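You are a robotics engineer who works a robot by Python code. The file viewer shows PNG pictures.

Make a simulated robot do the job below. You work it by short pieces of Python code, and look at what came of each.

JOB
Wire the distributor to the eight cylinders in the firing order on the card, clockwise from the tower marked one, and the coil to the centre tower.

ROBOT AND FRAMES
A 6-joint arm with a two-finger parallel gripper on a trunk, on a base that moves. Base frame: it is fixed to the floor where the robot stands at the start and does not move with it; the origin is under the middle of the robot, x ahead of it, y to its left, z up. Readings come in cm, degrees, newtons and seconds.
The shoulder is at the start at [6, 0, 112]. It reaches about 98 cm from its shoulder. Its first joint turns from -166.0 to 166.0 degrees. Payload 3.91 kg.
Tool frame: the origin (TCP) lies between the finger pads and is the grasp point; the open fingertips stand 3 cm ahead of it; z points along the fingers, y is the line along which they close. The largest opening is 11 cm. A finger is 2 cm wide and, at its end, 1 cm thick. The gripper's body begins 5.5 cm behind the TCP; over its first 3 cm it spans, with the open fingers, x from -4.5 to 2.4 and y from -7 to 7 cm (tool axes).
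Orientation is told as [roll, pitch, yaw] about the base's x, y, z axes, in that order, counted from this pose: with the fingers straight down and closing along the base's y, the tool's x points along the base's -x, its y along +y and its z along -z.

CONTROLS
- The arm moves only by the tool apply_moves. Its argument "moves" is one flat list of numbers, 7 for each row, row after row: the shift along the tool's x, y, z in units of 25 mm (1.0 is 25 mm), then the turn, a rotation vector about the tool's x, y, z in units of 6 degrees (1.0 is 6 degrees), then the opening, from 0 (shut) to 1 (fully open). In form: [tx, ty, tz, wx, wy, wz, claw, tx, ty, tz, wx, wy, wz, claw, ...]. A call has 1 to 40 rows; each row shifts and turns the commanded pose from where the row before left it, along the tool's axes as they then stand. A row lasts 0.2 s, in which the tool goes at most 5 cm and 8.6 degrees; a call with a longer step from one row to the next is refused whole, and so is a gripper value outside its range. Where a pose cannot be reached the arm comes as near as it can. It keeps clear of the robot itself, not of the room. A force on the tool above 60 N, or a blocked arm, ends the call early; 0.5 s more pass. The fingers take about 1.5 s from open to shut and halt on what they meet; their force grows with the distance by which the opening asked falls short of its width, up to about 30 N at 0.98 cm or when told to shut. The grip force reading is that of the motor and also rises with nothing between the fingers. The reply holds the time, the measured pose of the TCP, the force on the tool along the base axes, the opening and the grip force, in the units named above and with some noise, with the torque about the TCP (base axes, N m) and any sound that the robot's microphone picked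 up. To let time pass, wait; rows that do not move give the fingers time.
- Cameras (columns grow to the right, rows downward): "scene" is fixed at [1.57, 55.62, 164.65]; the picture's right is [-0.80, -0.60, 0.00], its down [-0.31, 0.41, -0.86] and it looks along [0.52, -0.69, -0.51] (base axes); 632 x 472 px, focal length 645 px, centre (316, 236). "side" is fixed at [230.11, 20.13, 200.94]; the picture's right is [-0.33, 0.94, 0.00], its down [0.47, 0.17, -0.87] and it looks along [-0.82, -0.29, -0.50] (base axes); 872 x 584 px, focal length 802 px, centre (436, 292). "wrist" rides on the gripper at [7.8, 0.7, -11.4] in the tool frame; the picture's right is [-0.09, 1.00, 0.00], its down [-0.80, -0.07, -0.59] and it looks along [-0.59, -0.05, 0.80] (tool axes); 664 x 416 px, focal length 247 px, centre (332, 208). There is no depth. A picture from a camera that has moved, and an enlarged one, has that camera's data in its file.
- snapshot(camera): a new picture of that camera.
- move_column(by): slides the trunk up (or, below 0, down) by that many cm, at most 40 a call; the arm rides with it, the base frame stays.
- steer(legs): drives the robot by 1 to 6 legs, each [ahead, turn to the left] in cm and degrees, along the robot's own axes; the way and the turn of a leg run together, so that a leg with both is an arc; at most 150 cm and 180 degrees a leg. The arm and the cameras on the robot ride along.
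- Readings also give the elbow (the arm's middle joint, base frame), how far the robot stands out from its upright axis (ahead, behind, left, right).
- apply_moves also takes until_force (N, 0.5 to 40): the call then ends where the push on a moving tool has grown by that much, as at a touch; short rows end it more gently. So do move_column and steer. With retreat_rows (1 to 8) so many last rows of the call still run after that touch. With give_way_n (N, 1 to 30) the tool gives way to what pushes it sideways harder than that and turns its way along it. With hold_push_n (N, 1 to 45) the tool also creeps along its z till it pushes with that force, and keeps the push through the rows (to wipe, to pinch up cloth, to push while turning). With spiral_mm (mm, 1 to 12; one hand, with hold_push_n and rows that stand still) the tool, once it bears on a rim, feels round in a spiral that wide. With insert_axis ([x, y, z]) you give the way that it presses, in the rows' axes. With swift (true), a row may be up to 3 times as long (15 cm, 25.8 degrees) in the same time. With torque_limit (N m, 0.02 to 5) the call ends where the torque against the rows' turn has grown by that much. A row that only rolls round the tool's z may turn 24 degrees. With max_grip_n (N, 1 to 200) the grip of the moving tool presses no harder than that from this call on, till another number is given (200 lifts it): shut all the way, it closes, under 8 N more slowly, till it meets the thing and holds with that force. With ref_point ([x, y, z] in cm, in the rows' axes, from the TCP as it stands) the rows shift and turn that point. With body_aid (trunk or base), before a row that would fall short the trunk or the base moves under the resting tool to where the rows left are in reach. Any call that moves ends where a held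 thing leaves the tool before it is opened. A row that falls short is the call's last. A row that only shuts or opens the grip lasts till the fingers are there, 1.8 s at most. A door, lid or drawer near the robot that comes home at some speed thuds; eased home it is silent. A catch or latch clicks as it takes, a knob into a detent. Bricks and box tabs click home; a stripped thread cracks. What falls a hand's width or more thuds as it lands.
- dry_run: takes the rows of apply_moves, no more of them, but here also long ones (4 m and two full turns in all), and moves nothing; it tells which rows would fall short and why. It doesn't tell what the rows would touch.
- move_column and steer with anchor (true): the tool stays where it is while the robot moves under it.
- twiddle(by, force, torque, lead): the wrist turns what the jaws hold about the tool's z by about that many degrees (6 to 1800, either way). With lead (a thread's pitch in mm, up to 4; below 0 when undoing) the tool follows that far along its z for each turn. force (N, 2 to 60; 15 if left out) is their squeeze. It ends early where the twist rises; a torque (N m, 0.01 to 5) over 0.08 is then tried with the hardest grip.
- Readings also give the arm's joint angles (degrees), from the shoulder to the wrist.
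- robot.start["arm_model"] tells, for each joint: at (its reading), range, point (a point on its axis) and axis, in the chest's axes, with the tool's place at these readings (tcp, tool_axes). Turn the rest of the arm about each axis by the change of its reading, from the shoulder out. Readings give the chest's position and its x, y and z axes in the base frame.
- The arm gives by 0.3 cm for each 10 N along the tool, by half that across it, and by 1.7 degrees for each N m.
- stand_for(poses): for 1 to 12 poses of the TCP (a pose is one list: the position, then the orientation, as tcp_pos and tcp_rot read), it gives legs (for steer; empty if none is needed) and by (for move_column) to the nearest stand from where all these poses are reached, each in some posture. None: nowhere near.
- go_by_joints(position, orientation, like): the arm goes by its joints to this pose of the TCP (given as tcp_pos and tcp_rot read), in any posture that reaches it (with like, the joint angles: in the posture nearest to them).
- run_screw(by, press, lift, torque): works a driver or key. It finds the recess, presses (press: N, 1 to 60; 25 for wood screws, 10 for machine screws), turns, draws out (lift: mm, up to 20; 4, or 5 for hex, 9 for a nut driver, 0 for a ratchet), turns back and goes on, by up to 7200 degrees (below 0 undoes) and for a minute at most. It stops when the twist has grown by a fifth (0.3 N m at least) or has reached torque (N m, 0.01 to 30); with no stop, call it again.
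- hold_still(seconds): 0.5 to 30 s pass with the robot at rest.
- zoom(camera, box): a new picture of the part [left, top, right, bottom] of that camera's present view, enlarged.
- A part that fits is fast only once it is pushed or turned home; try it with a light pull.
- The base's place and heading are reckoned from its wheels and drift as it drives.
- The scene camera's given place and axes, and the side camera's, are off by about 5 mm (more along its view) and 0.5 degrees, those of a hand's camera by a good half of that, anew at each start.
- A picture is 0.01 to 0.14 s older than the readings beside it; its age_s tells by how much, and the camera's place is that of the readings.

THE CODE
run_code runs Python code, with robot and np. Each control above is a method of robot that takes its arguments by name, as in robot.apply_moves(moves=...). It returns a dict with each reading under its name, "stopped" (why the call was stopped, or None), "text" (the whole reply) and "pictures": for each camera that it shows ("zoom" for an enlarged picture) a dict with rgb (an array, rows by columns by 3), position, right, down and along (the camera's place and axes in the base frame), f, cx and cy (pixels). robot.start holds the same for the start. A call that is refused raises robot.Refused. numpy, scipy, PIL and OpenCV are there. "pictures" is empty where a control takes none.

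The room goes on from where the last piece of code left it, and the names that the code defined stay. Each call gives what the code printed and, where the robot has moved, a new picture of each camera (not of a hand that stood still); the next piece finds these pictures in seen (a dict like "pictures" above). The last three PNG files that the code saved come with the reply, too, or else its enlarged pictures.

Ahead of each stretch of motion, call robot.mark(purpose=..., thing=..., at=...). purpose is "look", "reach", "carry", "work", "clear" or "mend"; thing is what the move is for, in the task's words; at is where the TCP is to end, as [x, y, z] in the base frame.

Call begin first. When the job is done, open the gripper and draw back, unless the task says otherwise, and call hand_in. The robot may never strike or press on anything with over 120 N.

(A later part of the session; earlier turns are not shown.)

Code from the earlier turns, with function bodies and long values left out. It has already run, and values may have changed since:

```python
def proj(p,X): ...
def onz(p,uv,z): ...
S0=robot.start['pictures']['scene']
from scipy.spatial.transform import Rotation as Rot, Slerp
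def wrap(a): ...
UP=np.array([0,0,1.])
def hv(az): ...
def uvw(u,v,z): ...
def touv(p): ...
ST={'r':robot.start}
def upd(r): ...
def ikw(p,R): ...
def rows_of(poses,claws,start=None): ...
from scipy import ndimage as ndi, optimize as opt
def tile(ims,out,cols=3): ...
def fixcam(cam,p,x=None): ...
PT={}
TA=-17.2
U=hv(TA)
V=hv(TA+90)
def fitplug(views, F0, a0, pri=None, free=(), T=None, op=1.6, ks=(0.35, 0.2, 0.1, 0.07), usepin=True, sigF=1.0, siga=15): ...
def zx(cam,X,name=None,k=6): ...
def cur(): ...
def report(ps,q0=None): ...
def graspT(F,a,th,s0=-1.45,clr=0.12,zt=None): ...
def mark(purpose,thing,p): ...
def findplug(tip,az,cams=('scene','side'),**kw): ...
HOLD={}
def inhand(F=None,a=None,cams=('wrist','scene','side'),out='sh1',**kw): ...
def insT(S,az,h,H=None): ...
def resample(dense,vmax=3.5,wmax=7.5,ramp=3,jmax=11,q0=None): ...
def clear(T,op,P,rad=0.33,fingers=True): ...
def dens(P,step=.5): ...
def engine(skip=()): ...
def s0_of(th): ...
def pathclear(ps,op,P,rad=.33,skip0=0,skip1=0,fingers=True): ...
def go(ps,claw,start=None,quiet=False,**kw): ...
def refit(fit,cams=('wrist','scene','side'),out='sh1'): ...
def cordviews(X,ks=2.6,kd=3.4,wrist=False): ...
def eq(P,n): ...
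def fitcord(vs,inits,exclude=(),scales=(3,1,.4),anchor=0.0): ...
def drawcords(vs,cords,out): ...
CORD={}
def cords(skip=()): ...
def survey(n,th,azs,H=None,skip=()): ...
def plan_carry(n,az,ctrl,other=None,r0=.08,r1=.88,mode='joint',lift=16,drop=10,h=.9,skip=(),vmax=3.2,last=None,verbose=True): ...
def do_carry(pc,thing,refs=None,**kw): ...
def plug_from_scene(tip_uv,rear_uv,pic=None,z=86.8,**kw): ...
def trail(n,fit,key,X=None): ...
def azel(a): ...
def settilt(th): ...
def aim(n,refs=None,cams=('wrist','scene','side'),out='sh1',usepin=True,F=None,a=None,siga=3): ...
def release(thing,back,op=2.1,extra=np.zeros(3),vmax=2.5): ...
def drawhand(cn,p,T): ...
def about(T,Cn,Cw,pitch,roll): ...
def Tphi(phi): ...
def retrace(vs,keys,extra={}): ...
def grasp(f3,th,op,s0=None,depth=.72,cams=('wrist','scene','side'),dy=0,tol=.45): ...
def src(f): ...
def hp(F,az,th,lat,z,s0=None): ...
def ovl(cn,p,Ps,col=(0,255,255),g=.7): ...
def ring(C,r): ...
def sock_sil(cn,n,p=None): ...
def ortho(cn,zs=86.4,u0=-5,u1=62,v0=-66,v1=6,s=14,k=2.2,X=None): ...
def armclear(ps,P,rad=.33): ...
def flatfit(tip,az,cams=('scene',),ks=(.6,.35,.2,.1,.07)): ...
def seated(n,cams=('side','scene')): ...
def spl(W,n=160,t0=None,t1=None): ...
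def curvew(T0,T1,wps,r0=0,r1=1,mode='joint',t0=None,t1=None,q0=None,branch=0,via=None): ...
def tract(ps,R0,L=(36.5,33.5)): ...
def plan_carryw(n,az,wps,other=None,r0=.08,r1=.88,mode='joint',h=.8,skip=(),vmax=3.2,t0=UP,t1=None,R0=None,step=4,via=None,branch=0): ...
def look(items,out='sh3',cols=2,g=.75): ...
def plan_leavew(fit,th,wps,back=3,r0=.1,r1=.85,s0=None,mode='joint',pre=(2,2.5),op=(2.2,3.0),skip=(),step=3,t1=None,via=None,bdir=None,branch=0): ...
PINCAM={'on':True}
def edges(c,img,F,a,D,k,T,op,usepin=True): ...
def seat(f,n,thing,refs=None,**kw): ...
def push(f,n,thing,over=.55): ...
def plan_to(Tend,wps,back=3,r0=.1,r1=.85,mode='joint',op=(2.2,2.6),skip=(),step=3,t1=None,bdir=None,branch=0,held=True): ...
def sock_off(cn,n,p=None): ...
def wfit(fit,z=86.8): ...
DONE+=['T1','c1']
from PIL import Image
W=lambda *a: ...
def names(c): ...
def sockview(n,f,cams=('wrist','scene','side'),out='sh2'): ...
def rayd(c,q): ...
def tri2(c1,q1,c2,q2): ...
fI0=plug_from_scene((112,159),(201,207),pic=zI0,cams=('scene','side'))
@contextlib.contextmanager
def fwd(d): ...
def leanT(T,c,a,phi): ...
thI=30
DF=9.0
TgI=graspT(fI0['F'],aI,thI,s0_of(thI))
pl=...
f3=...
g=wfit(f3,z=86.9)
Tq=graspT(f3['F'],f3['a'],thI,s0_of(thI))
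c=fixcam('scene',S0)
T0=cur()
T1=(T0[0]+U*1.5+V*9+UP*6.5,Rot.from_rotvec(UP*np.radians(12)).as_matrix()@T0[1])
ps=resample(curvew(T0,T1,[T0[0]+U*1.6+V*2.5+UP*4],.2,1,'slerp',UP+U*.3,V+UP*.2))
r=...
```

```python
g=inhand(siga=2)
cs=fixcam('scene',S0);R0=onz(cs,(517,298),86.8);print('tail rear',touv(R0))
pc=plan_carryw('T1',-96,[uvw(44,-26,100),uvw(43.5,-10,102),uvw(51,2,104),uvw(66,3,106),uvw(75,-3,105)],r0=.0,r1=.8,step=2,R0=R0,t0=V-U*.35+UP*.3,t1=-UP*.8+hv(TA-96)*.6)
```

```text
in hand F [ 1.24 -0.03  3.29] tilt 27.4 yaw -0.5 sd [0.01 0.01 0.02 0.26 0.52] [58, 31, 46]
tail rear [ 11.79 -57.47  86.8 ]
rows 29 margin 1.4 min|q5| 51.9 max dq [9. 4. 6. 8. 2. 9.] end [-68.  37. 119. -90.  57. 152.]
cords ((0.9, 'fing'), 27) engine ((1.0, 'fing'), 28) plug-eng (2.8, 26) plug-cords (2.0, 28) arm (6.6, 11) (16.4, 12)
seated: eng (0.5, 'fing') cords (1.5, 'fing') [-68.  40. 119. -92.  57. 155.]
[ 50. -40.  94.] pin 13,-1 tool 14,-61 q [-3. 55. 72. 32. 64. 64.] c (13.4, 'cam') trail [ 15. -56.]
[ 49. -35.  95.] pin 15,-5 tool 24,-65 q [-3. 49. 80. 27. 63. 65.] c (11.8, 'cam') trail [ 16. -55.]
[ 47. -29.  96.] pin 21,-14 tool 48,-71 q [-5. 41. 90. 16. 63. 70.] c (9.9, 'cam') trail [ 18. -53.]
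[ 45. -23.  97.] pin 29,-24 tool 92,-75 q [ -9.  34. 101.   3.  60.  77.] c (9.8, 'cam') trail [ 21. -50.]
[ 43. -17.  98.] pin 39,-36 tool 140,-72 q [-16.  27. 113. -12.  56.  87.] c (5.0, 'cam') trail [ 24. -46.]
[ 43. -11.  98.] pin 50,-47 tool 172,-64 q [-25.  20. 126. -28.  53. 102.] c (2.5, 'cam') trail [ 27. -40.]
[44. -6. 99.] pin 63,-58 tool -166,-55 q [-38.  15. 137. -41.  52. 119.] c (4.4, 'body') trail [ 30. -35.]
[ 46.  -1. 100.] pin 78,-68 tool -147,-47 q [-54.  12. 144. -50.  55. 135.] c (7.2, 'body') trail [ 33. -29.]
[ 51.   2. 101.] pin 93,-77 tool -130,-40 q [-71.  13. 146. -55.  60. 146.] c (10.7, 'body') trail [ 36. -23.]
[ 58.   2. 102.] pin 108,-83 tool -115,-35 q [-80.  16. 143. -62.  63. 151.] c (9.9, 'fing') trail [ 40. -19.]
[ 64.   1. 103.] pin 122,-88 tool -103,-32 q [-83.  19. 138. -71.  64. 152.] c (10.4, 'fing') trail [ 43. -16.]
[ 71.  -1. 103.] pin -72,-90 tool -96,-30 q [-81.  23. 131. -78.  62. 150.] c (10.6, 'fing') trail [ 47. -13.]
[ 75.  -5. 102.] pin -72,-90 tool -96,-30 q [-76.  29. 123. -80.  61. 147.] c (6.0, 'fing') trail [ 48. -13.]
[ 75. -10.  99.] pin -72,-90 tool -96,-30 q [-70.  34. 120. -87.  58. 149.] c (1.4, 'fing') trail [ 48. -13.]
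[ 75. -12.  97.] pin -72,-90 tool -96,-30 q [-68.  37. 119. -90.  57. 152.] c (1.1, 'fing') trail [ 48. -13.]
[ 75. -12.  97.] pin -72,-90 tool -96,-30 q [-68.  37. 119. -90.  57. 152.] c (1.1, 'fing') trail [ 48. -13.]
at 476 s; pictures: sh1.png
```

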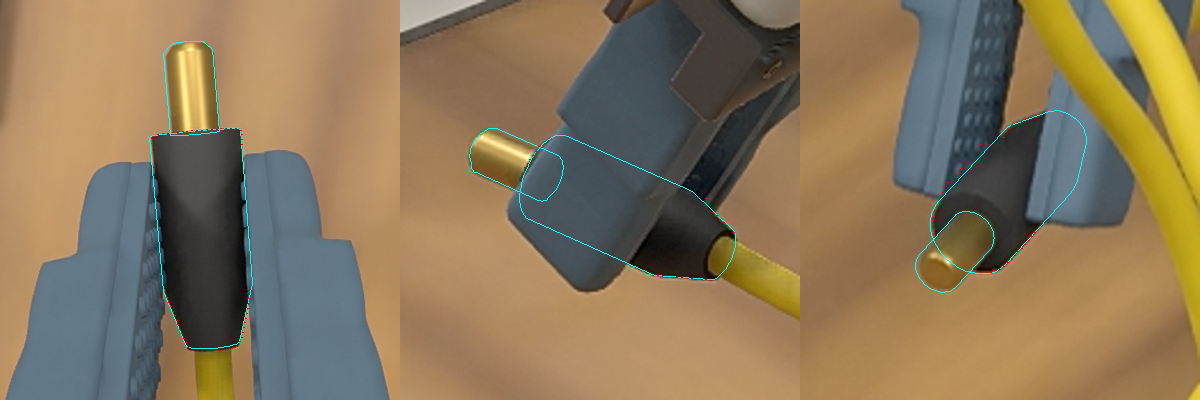

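```python
HOLD.update(F=np.array([1.23,0,3.29]));settilt(28)
tract.__defaults__=((38.8,36.5),)
for wps,r0,r1 in (([uvw(43,-27,100),uvw(41.5,-13,102),uvw(50,-1,103.5),uvw(65,2,103.5),uvw(74.5,-4,103)],.0,.82),):
    pc=plan_carryw('T1',-96,wps,r0=r0,r1=r1,step=2,R0=R0,t0=V-U*.45+UP*.3,t1=-UP*.75+hv(TA-96)*.65)
```

```text
rows 29 margin 3.0 min|q5| 53.0 max dq [8. 4. 6. 8. 2. 8.] end [-69.  37. 119. -92.  59. 153.]
cords ((1.0, 'fing'), 27) engine ((1.1, 'fing'), 28) plug-eng (2.6, 26) plug-cords (2.0, 28) arm (6.4, 12) (16.1, 12)
seated: eng (0.5, 'fing') cords (1.5, 'fing') [-69.  40. 119. -93.  59. 156.]
[ 50. -40.  94.] pin 12,1 tool 14,-61 q [-3. 55. 71. 32. 64. 64.] c (13.5, 'cam') trail [ 13. -57.]
[ 49. -35.  95.] pin 15,-3 tool 24,-65 q [-3. 49. 79. 26. 64. 65.] c (12.2, 'cam') trail [ 13. -57.]
[ 46. -30.  96.] pin 20,-11 tool 48,-71 q [-5. 42. 88. 15. 64. 69.] c (10.6, 'cam') trail [ 15. -55.]
[ 44. -24.  97.] pin 28,-22 tool 92,-74 q [-8. 35. 99.  2. 62. 76.] c (10.3, 'cam') trail [ 17. -53.]
[ 42. -18.  98.] pin 38,-33 tool 138,-71 q [-13.  28. 111. -13.  58.  85.] c (6.9, 'cam') trail [ 20. -49.]
[ 41. -12.  99.] pin 49,-45 tool 169,-63 q [-22.  22. 123. -28.  54.  99.] c (4.0, 'cam') trail [ 23. -44.]
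[42. -8. 99.] pin 61,-56 tool -169,-55 q [-33.  17. 134. -41.  53. 116.] c (5.4, 'body') trail [ 25. -39.]
[ 45.  -4. 100.] pin 75,-65 tool -151,-47 q [-48.  14. 141. -51.  55. 132.] c (5.6, 'body') trail [ 28. -34.]
[ 50.  -1. 100.] pin 89,-74 tool -135,-40 q [-64.  15. 144. -58.  59. 144.] c (7.2, 'body') trail [ 31. -29.]
[ 56.   0. 101.] pin 105,-81 tool -119,-34 q [-75.  19. 143. -64.  62. 153.] c (8.0, 'fing') trail [ 35. -25.]
[ 62.   0. 101.] pin 119,-86 tool -106,-30 q [-81.  23. 140. -73.  63. 157.] c (8.9, 'fing') trail [ 38. -21.]
[ 69.  -1. 101.] pin 131,-90 tool -96,-28 q [-81.  26. 134. -82.  63. 158.] c (10.2, 'fing') trail [ 42. -19.]
[ 74.  -5. 101.] pin -72,-90 tool -96,-28 q [-77.  30. 125. -83.  62. 152.] c (6.7, 'fing') trail [ 44. -18.]
[ 75. -10.  99.] pin -72,-90 tool -96,-28 q [-71.  35. 120. -88.  60. 152.] c (1.8, 'fing') trail [ 44. -18.]
[ 75. -12.  97.] pin -72,-90 tool -96,-28 q [-69.  37. 119. -92.  59. 153.] c (1.1, 'fing') trail [ 44. -18.]
[ 75. -12.  97.] pin -72,-90 tool -96,-28 q [-69.  37. 119. -92.  59. 153.] c (1.1, 'fing') trail [ 44. -18.]
at 476 s; pictures: none, as the robot has not moved
```

```python
pc=plan_carryw('T1',-96,[uvw(43.5,-28,104),uvw(42,-13,114),uvw(50,-1,116),uvw(64,2.5,111),uvw(74,-3.5,104.5)],r0=0,r1=.8,step=2,R0=R0,t0=V-U*.4+UP*.5,t1=-UP*.75+hv(TA-96)*.65)
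```

```text
rows 30 margin 6.9 min|q5| 58.6 max dq [8. 5. 6. 7. 2. 6.] end [-69.  37. 119. -92.  59. 153.]
cords ((1.0, 'fing'), 28) engine ((1.1, 'fing'), 29) plug-eng (2.7, 27) plug-cords (2.0, 29) arm (14.9, 29) (17.9, 29)
seated: eng (0.5, 'fing') cords (1.5, 'fing') [-69.  40. 119. -93.  59. 156.]
[ 50. -40.  94.] pin 12,1 tool 14,-61 q [-3. 55. 71. 32. 64. 64.] c (13.5, 'cam') trail [ 13. -57.]
[ 49. -36.  96.] pin 15,-3 tool 23,-65 q [-3. 49. 79. 26. 64. 66.] c (12.5, 'cam') trail [ 14. -57.]
[ 46. -30.  99.] pin 20,-11 tool 46,-71 q [-5. 41. 86. 16. 67. 70.] c (11.9, 'cam') trail [ 16. -55.]
[ 44. -25. 102.] pin 27,-21 tool 87,-74 q [-8. 33. 94.  3. 69. 76.] c (12.6, 'cam') trail [ 18. -52.]
[ 42. -20. 106.] pin 36,-32 tool 134,-72 q [-13.  24. 102. -10.  70.  82.] c (11.2, 'cam') trail [ 22. -47.]
[ 41. -15. 109.] pin 48,-44 tool 167,-64 q [-20.  14. 113. -23.  69.  89.] c (10.0, 'cam') trail [ 26. -41.]
[ 42. -10. 112.] pin 60,-55 tool -170,-56 q [-31.   5. 124. -34.  69.  99.] c (10.7, 'cam') trail [ 29. -34.]
[ 44.  -6. 113.] pin 74,-65 tool -152,-47 q [-45.  -2. 133. -43.  71. 110.] c (10.5, 'body') trail [ 33. -27.]
[ 49.  -2. 113.] pin 89,-74 tool -134,-40 q [-62.  -4. 138. -50.  73. 122.] c (12.2, 'body') trail [ 37. -21.]
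[ 55.   0. 112.] pin 104,-81 tool -119,-34 q [-75.   1. 140. -57.  72. 133.] c (10.2, 'fing') trail [ 39. -18.]
[ 61.   1. 109.] pin 118,-86 tool -107,-31 q [-81.   8. 139. -66.  69. 142.] c (9.2, 'fing') trail [ 41. -16.]
[ 67.  -1. 107.] pin 130,-90 tool -97,-28 q [-82.  16. 136. -76.  65. 148.] c (9.5, 'fing') trail [ 43. -15.]
[ 72.  -3. 104.] pin -72,-90 tool -96,-28 q [-79.  25. 128. -80.  63. 150.] c (8.3, 'fing') trail [ 44. -15.]
[ 74.  -8. 101.] pin -72,-90 tool -96,-28 q [-74.  32. 122. -85.  61. 150.] c (3.7, 'fing') trail [ 44. -15.]
[ 75. -12.  98.] pin -72,-90 tool -96,-28 q [-69.  36. 120. -90.  59. 153.] c (1.0, 'fing') trail [ 44. -15.]
[ 75. -12.  97.] pin -72,-90 tool -96,-28 q [-69.  37. 119. -92.  59. 153.] c (1.1, 'fing') trail [ 44. -15.]
at 476 s; pictures: none, as the robot has not moved
```

```python
refs=['T1'];PINCAM['on']=False
f=do_carry(pc,'lead for cylinder 1, distributor end',refs)
sockview('T1',f)
```

```text
t 482.7 stop None err [ 0.05  0.09 -0.05] [-0.07  0.02 -0.18] F [-0.4, 0.4, -0.3] Tq [0.01, 0.0, 0.0] open 1.4 30.1 None
refs [] shift [0. 0. 0.]
in hand [ 1.2  -0.01  3.34] 28.0 tip-socket [0.   0.04 0.76] lean [-0.1 -0.1] [95, 36, 14] [0.01 0.02 0.01 0.5  0.26]
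at 484 s; pictures: scene, wrist, side, sh1.png, sh2.png
```

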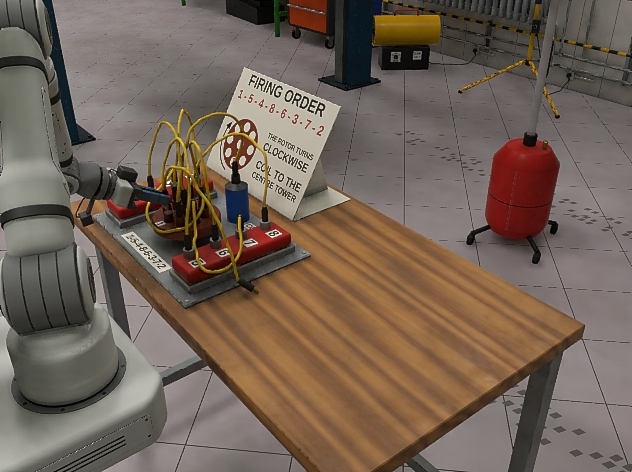

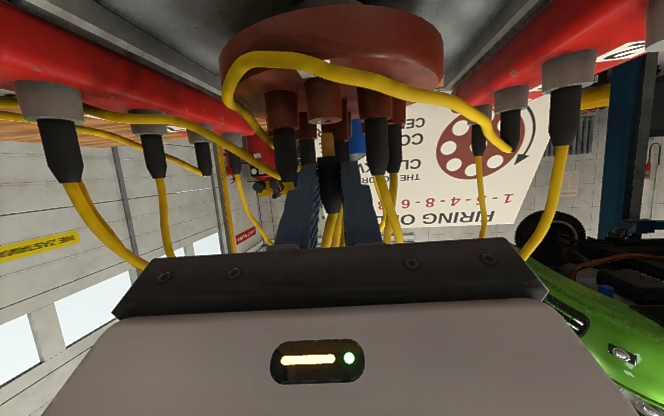

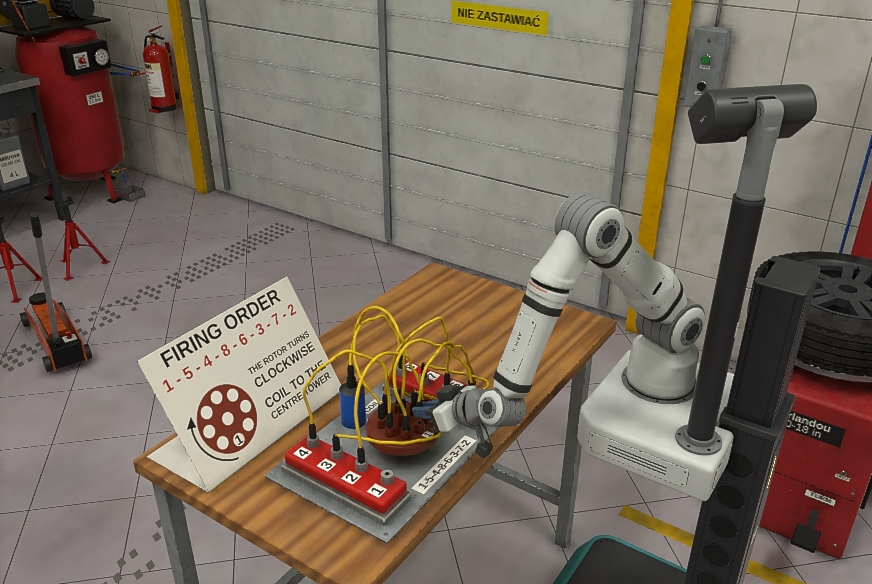

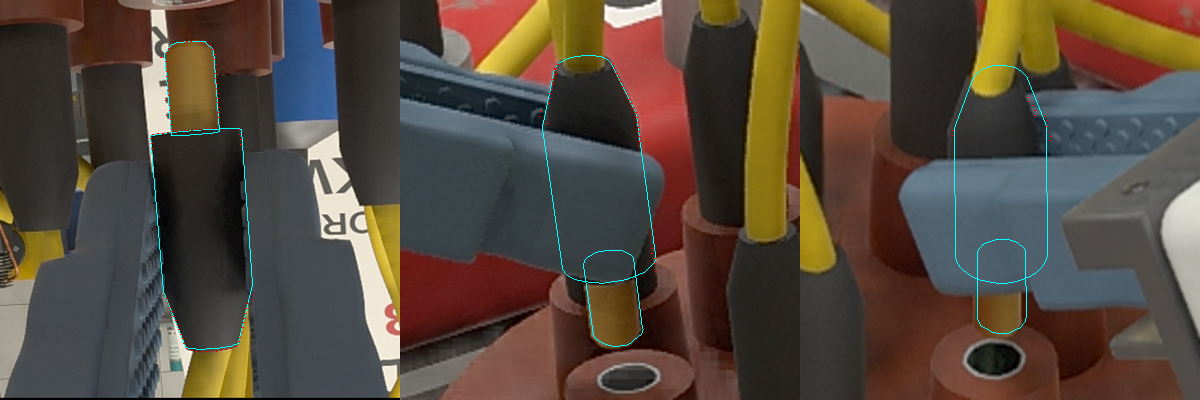

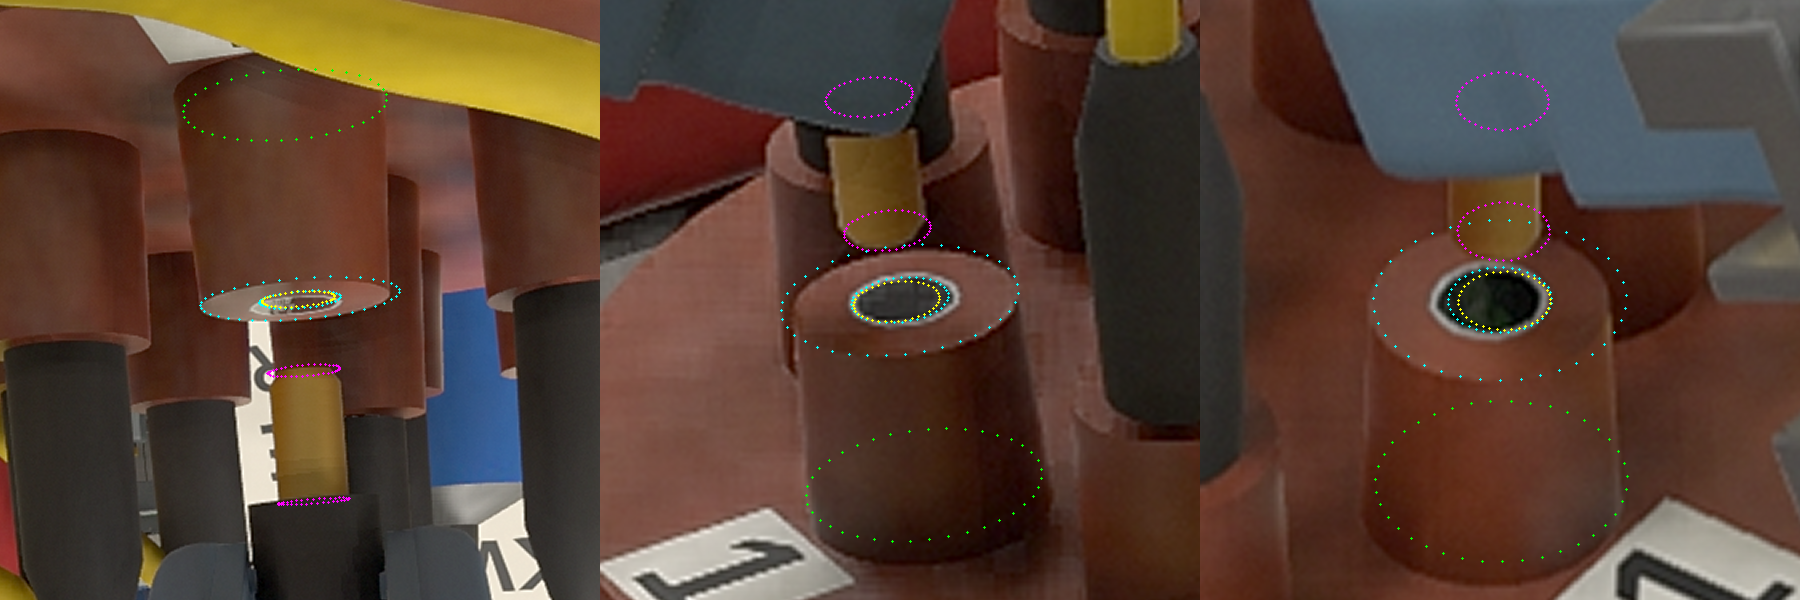

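```python
f['tip']=f['tip']+U*.08+V*.035
ok=push(f,'T1','lead for cylinder 1, distributor end',over=.62)
print(ok,DONE)
zt=robot.zoom(camera='scene',box=[195,240,300,318])['pictures']['zoom'];Image.fromarray(zt['rgb']).save('a1.png')
look([('scene',uvw(62,-11,97),3),('side',uvw(62,-11,97),4.5)])
```

```text
t 485.1 stop None err [-0.   -0.14  0.12] [-0.21 -0.15  0.06] F [0.0, -0.2, 2.5] Tq [-0.09, -0.07, 0.0] open 1.4 29.8 None
t 486.8 stop None err [ 0.04 -0.02  0.61] [-0.91  0.21  0.03] F [-1.8, -1.9, 14.8] Tq [-0.31, 0.18, -0.07] open 1.4 30.9 snap
in hand F [ 1.24 -0.    3.31] tilt 27.6 yaw -0.1 sd [0.02 0.03 0.01 0.6  0.42] [51, 30, 17]
face [-0.03 -0.02  0.02] [-108.1  -89.4] SNAP
True ['c8', 'T8', 'c6', 'T6', 'TC', 'coil', 'T4', 'c4', 'T3', 'c3', 'T7', 'c7', 'T2', 'c2', 'c5', 'T5', 'T1']
at 487 s; pictures: scene, wrist, side, sh1.png, a1.png, sh3.png
```

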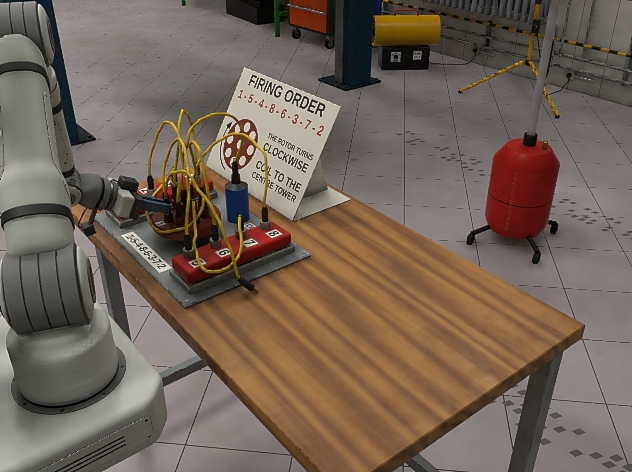

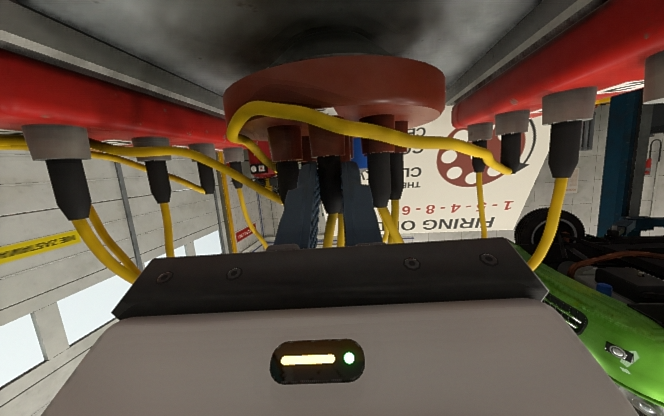

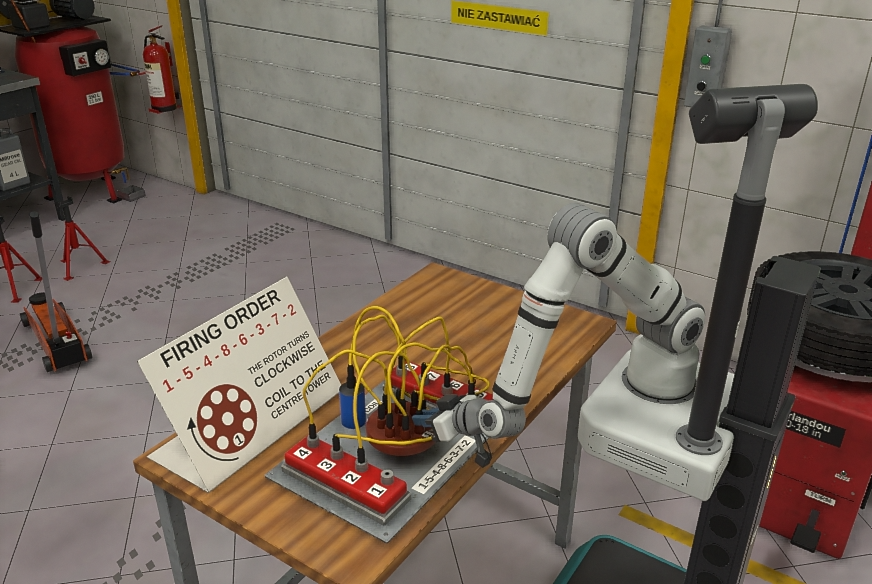

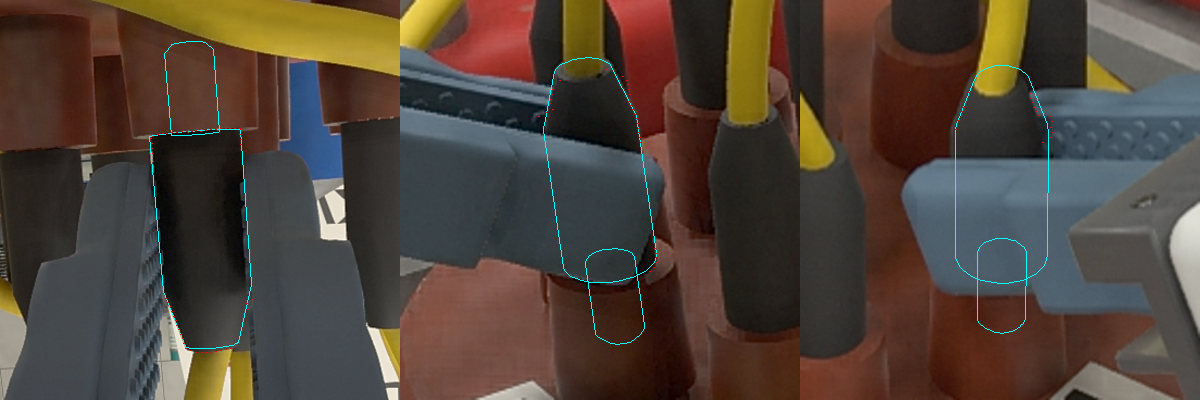

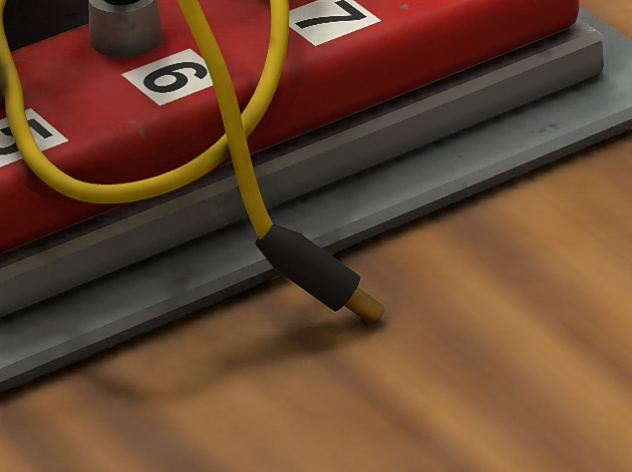

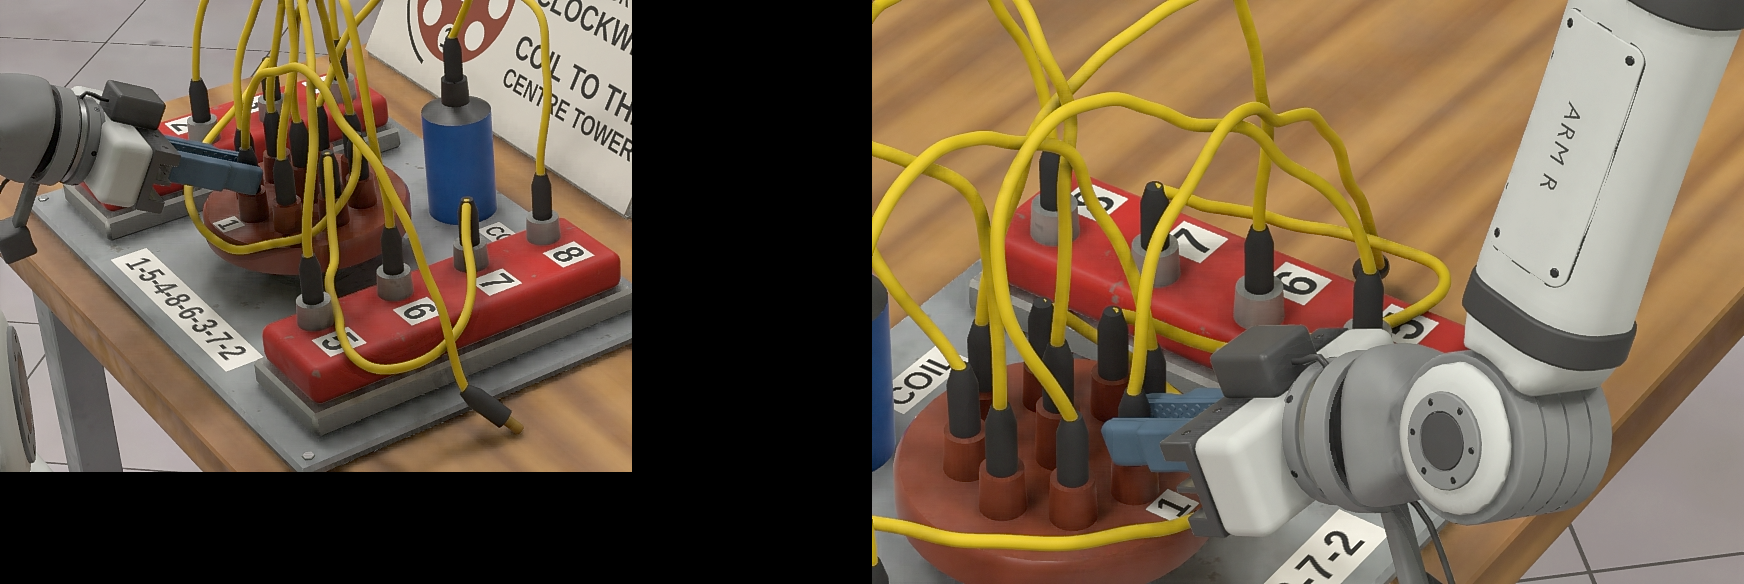

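```python
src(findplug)
cs=fixcam('scene',zt)
tip=onz(cs,(375,313),86.42);dr=rayd(cs,(266,237));o=cs['position']
b=dr@(o-tip);cq=(o-tip)@(o-tip)-4.75**2;ts=[-b-np.sqrt(b*b-cq),-b+np.sqrt(b*b-cq)]
for t in ts:
    rr=o+dr*t;a=(tip-rr)/4.75;print(touv(tip).round(2),touv(rr).round(2),wrap(azel(a)[0]-TA),azel(a)[1])
rr=o+dr*ts[0];a=(tip-rr)/4.75
zs=zx('side',rr,k=6);print(proj(fixcam('side',zs),rr))
fT=fitplug([('scene',zx('scene',rr+a*2,k=6))],tip-a*1.25,a,usepin=False,ks=(.3,.2,.1,.07),pri=lambda F,a:[((F+a*1.2)[2]-86.42)/.05])
print(touv(fT['F']),wrap(azel(fT['a'])[0]-TA),azel(fT['a'])[1],fT['sd'])
tile(fT['ims'],'sh1');Image.fromarray(zs['rgb']).save('a2.png')
look([('scene',uvw(62,-12,104),6),('side',uvw(62,-12,106),6)])
```

```text
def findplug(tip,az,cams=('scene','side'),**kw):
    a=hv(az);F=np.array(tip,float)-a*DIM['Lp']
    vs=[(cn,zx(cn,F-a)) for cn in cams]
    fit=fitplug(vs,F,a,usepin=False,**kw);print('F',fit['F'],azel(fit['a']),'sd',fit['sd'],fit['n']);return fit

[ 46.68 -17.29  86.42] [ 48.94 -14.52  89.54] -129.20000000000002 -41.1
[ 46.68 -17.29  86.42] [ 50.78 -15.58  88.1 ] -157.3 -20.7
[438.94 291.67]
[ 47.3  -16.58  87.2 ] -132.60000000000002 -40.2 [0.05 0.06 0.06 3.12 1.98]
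at 487 s; pictures: sh1.png, a2.png, sh3.png
```

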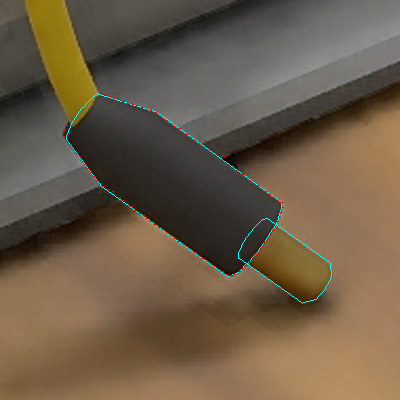

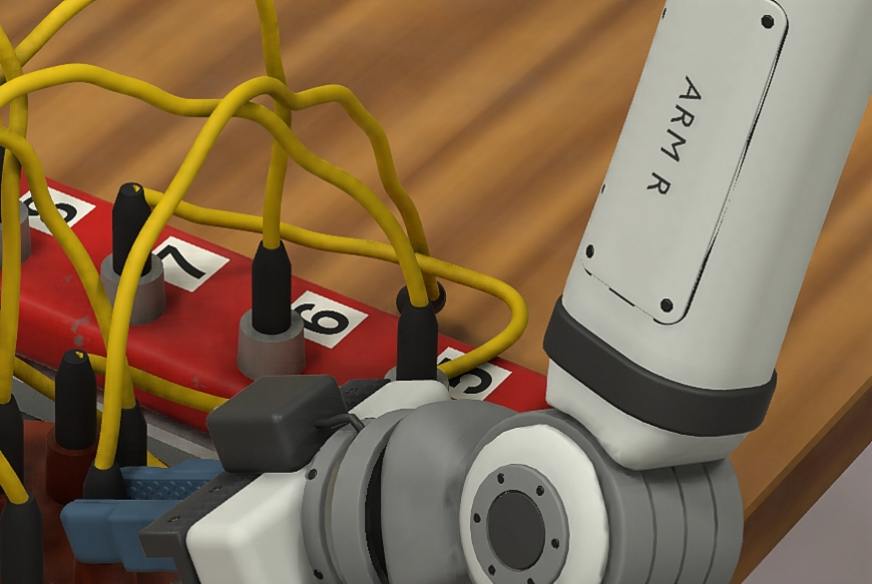

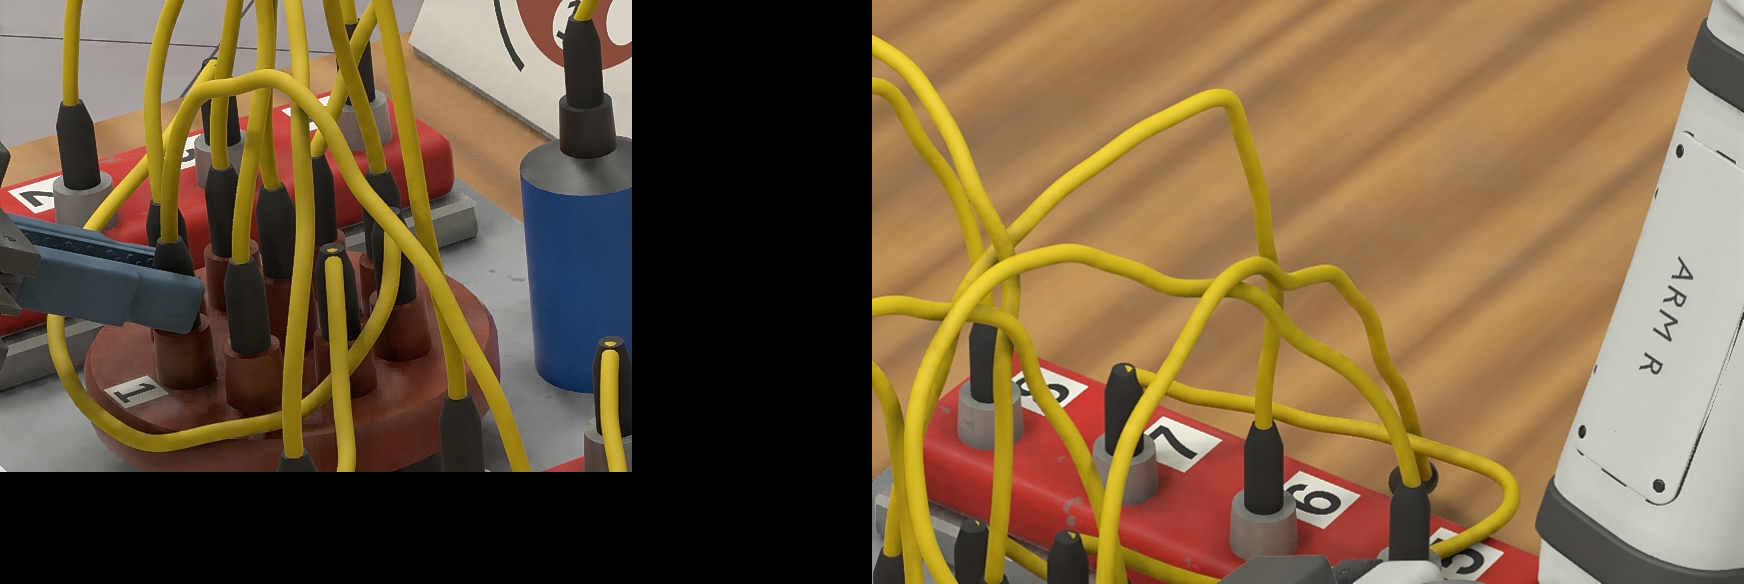

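```python
sc_=zx('scene',rr+a*2,k=6)
best_=[]
for az0,el0 in ((-140,-35),(-135,-38),(-148,-30)):
    a0=hv(TA+az0)*np.cos(np.radians(el0))+UP*np.sin(np.radians(el0))
    g=fitplug([('scene',sc_),('side',zs)],tip-a0*1.25,a0,usepin=False,ks=(.25,.15,.08),pri=lambda F,a:[((F+a*1.2)[2]-86.42)/.15])
    print(touv(g['F']),wrap(azel(g['a'])[0]-TA),azel(g['a'])[1],g['sd'],g['n']);best_.append(g)
tile(sum([g['ims'] for g in best_],[]),'sh1',6)
vs=cordviews(uvw(62,-12,100),ks=3,kd=4.5)
tile([Image.fromarray(p['rgb']) for _,p in vs],'sh2',2)
```

```text
[ 47.32 -16.61  87.17] -133.4 -39.8 [0.02 0.01 0.01 0.54 0.55] [101, 36]
[ 47.32 -16.61  87.18] -133.5 -39.7 [0.02 0.01 0.01 0.54 0.51] [101, 36]
[ 47.28 -16.61  87.18] -151.60000000000002 -27.0 [0.03 0.03 0.04 1.35 1.36] [90, 17]
at 487 s; pictures: sh2.png
```

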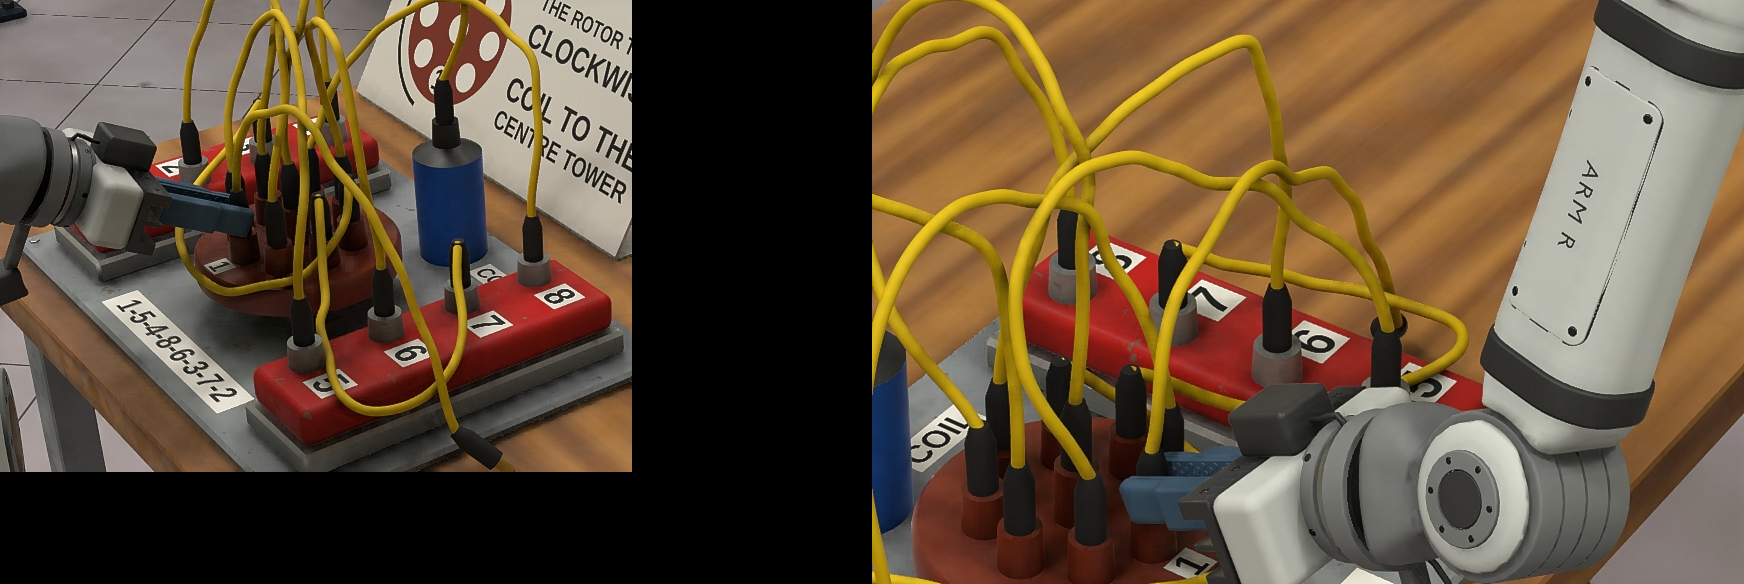

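```python
fT=best_[0];tile(fT['ims'],'sh1')
def tricord(vs,sp,dp):
    cs,cd=fixcam('scene',vs[0][1]),fixcam('side',vs[1][1]);E=lambda p:eq(np.array(p,float)@np.array([[1,0,0],[0,1,0]]),100)[:,:2]
    sp,dp=E(sp),E(dp);n=100;Dm=np.array([[tri2(cs,a,cd,b)[1] for b in dp] for a in sp]);A=np.full((n+1,n+1),1e9);A[0,0]=0
    for i in range(n):
        for j in range(n): A[i+1,j+1]=Dm[i,j]+.1+min(A[i,j],A[i,j+1],A[i+1,j])
    i=j=n;Pp=[]
    while i>0 and j>0:
        Pp.append(tri2(cs,sp[i-1],cd,dp[j-1])[0]);k=np.argmin([A[i-1,j-1],A[i-1,j],A[i,j-1]]);i,j=(i-1,j-1) if k==0 else (i-1,j) if k==1 else (i,j-1)
    return eq(ndi.gaussian_filter1d(np.array(Pp[::-1]),2,axis=0,mode='nearest'),26)
sx=lambda L:[(x-872,y) for x,y in L]
CORD['1']=tricord(vs,[(236,190),(236,150),(243,125),(256,112),(290,107),(312,120),(335,165),(365,200),(395,260),(420,330),(440,385),(457,430)],sx([(1153,455),(1162,370),(1175,290),(1210,230),(1250,178),(1275,165),(1298,178),(1328,172),(1356,200),(1366,245),(1385,280),(1392,322)]))
P=CORD['1'];CORD['1']=fitcord(vs,[P],scales=(.6,.3),anchor=.4)[0]
ini=CORD['5']+np.sin(np.linspace(0,np.pi,26))[:,None]*(-V*4-UP*.7);CORD['5']=fitcord(vs,[ini],scales=(1,.4),anchor=.15)[0]
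for k in '15': print(k,touv(CORD[k]).round(0).tolist())
drawcords(vs,{k:CORD[k] for k in '157'},'sh2')
def graspG(F,a,th,depth=.66,roll=0,s0=None):
    n=UP-a*(UP@a);n/=np.linalg.norm(n);n=Rot.from_rotvec(a*np.radians(roll)).apply(n);s,c=np.sin(np.radians(th)),np.cos(np.radians(th))
    x=s*n+c*a;z=-c*n+s*a;R=np.column_stack([x,np.cross(z,x),z]);p=F+a*(s0_of(th) if s0 is None else s0)-n*depth
    return p-R@np.array([-.97,0,3]),R
for th in (15,25,35):
    for roll in (-15,0,15):
        T=graspG(fT['F'],fT['a'],th,roll=roll);s=ikw(*T);z=azel(T[1][:,2])
        print(th,roll,'tool',round(wrap(z[0]-TA)),round(z[1]),'own',clear(T,2.8,dens(CORD['1'])),'others',clear(T,2.8,cords(('1',))),clear(T,2.8,engine(),0),[q.round(0).tolist() for q in s] if s else None)
for th in (15,25,35): survey('c1',th,(-90,-105,-120),skip=('1',))
```

```text
1 [[75.0, -12.0, 99.0], [75.0, -12.0, 100.0], [74.0, -12.0, 102.0], [74.0, -12.0, 103.0], [73.0, -13.0, 104.0], [72.0, -13.0, 106.0], [70.0, -13.0, 106.0], [69.0, -13.0, 107.0], [67.0, -13.0, 107.0], [66.0, -13.0, 108.0], [64.0, -14.0, 107.0], [63.0, -13.0, 107.0], [61.0, -13.0, 106.0], [60.0, -13.0, 105.0], [59.0, -14.0, 104.0], [57.0, -14.0, 104.0], [56.0, -14.0, 102.0], [55.0, -14.0, 101.0], [54.0, -14.0, 100.0], [53.0, -14.0, 98.0], [53.0, -15.0, 97.0], [52.0, -15.0, 95.0], [52.0, -15.0, 94.0], [51.0, -15.0, 93.0], [50.0, -15.0, 91.0], [49.0, -15.0, 90.0]]
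5 [[59.0, -9.0, 98.0], [59.0, -10.0, 99.0], [59.0, -11.0, 101.0], [59.0, -11.0, 102.0], [59.0, -11.0, 104.0], [60.0, -12.0, 105.0], [60.0, -12.0, 106.0], [61.0, -13.0, 108.0], [62.0, -14.0, 109.0], [62.0, -14.0, 111.0], [63.0, -15.0, 112.0], [64.0, -15.0, 113.0], [66.0, -16.0, 113.0], [67.0, -17.0, 113.0], [69.0, -17.0, 113.0], [70.0, -18.0, 112.0], [71.0, -18.0, 111.0], [73.0, -17.0, 110.0], [74.0, -17.0, 109.0], [74.0, -16.0, 108.0], [75.0, -16.0, 106.0], [76.0, -16.0, 105.0], [76.0, -15.0, 104.0], [77.0, -15.0, 102.0], [78.0, -14.0, 101.0], [78.0, -13.0, 99.0]]
15 -15 tool 79 -62 own (1.3, 'fing') others (2.1, 'body') (3.0, 'body') [[-12.0, 44.0, 106.0, 13.0, 56.0, -141.0], [-12.0, 44.0, 106.0, -167.0, -56.0, 39.0]]
15 0 tool 47 -65 own (1.3, 'fing') others (2.5, 'fing') (4.6, 'fing') [[-8.0, 40.0, 115.0, 28.0, 45.0, -151.0], [-8.0, 40.0, 115.0, -152.0, -45.0, 29.0]]
15 15 tool 14 -62 own (1.3, 'fing') others (2.8, 'fing') (5.2, 'fing') [[-4.0, 37.0, 123.0, 51.0, 36.0, -172.0], [-4.0, 37.0, 123.0, -129.0, -36.0, 8.0]]
25 -15 tool 91 -71 own (1.2, 'fing') others (1.0, 'body') (3.0, 'body') [[-16.0, 40.0, 111.0, 7.0, 48.0, -134.0], [-16.0, 40.0, 111.0, -173.0, -48.0, 46.0]]
25 0 tool 47 -75 own (1.2, 'fing') others (2.0, 'fing') (4.3, 'fing') [[-12.0, 36.0, 119.0, 21.0, 35.0, -143.0], [-12.0, 36.0, 119.0, -159.0, -35.0, 37.0]]
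25 15 tool 2 -71 own (1.2, 'fing') others (2.4, 'fing') (5.0, 'fing') [[-8.0, 34.0, 127.0, 51.0, 25.0, -167.0], [-8.0, 34.0, 127.0, -129.0, -25.0, 13.0]]
35 -15 tool 119 -77 own (0.1, 'box') others (0.6, 'body') (3.0, 'body') [[-19.0, 38.0, 115.0, -3.0, 40.0, -123.0], [-19.0, 38.0, 115.0, 177.0, -40.0, 57.0]]
35 0 tool 47 -85 own (0.9, 'box') others (1.4, 'fing') (4.0, 'fing') [[-16.0, 34.0, 123.0, 9.0, 26.0, -129.0], [-16.0, 34.0, 123.0, -171.0, -26.0, 51.0]]
35 15 tool -26 -77 own (1.1, 'fing') others (2.0, 'fing') (4.7, 'fing') [[-13.0, 31.0, 131.0, 45.0, 14.0, -158.0], [-13.0, 31.0, 131.0, -135.0, -14.0, 22.0]]
c1 15 -90 eng (2.2, 'fing') noF (6.5, 'body') cord (5.2, 'fing') [-78.  56.  94. -92.  71. 149.]
c1 15 -105 eng (2.2, 'fing') noF (5.5, 'body') cord (5.4, 'fing') [-79.  62.  80. -78.  81. 142.]
c1 15 -120 eng (2.2, 'fing') noF (4.8, 'body') cord (4.9, 'fing') [-78.  69.  64. -67.  93. 136.]
c1 25 -90 eng (2.2, 'fing') noF (7.3, 'body') cord (5.2, 'fing') [-77.  52.  95. -86.  62. 143.]
c1 25 -105 eng (2.2, 'fing') noF (6.5, 'body') cord (5.4, 'fing') [-77.  58.  82. -71.  73. 137.]
c1 25 -120 eng (2.2, 'fing') noF (5.9, 'body') cord (4.9, 'fing') [-77.  64.  67. -60.  86. 134.]
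c1 35 -90 eng (2.2, 'fing') noF (8.0, 'body') cord (5.2, 'fing') [-75.  49.  95. -77.  54. 135.]
c1 35 -105 eng (2.2, 'fing') noF (7.4, 'body') cord (5.4, 'fing') [-76.  54.  83. -64.  66. 132.]
c1 35 -120 eng (2.2, 'fing') noF (6.9, 'body') cord (4.9, 'fing') [-75.  60.  69. -54.  79. 131.]
at 487 s; pictures: sh1.png, sh2.png
```

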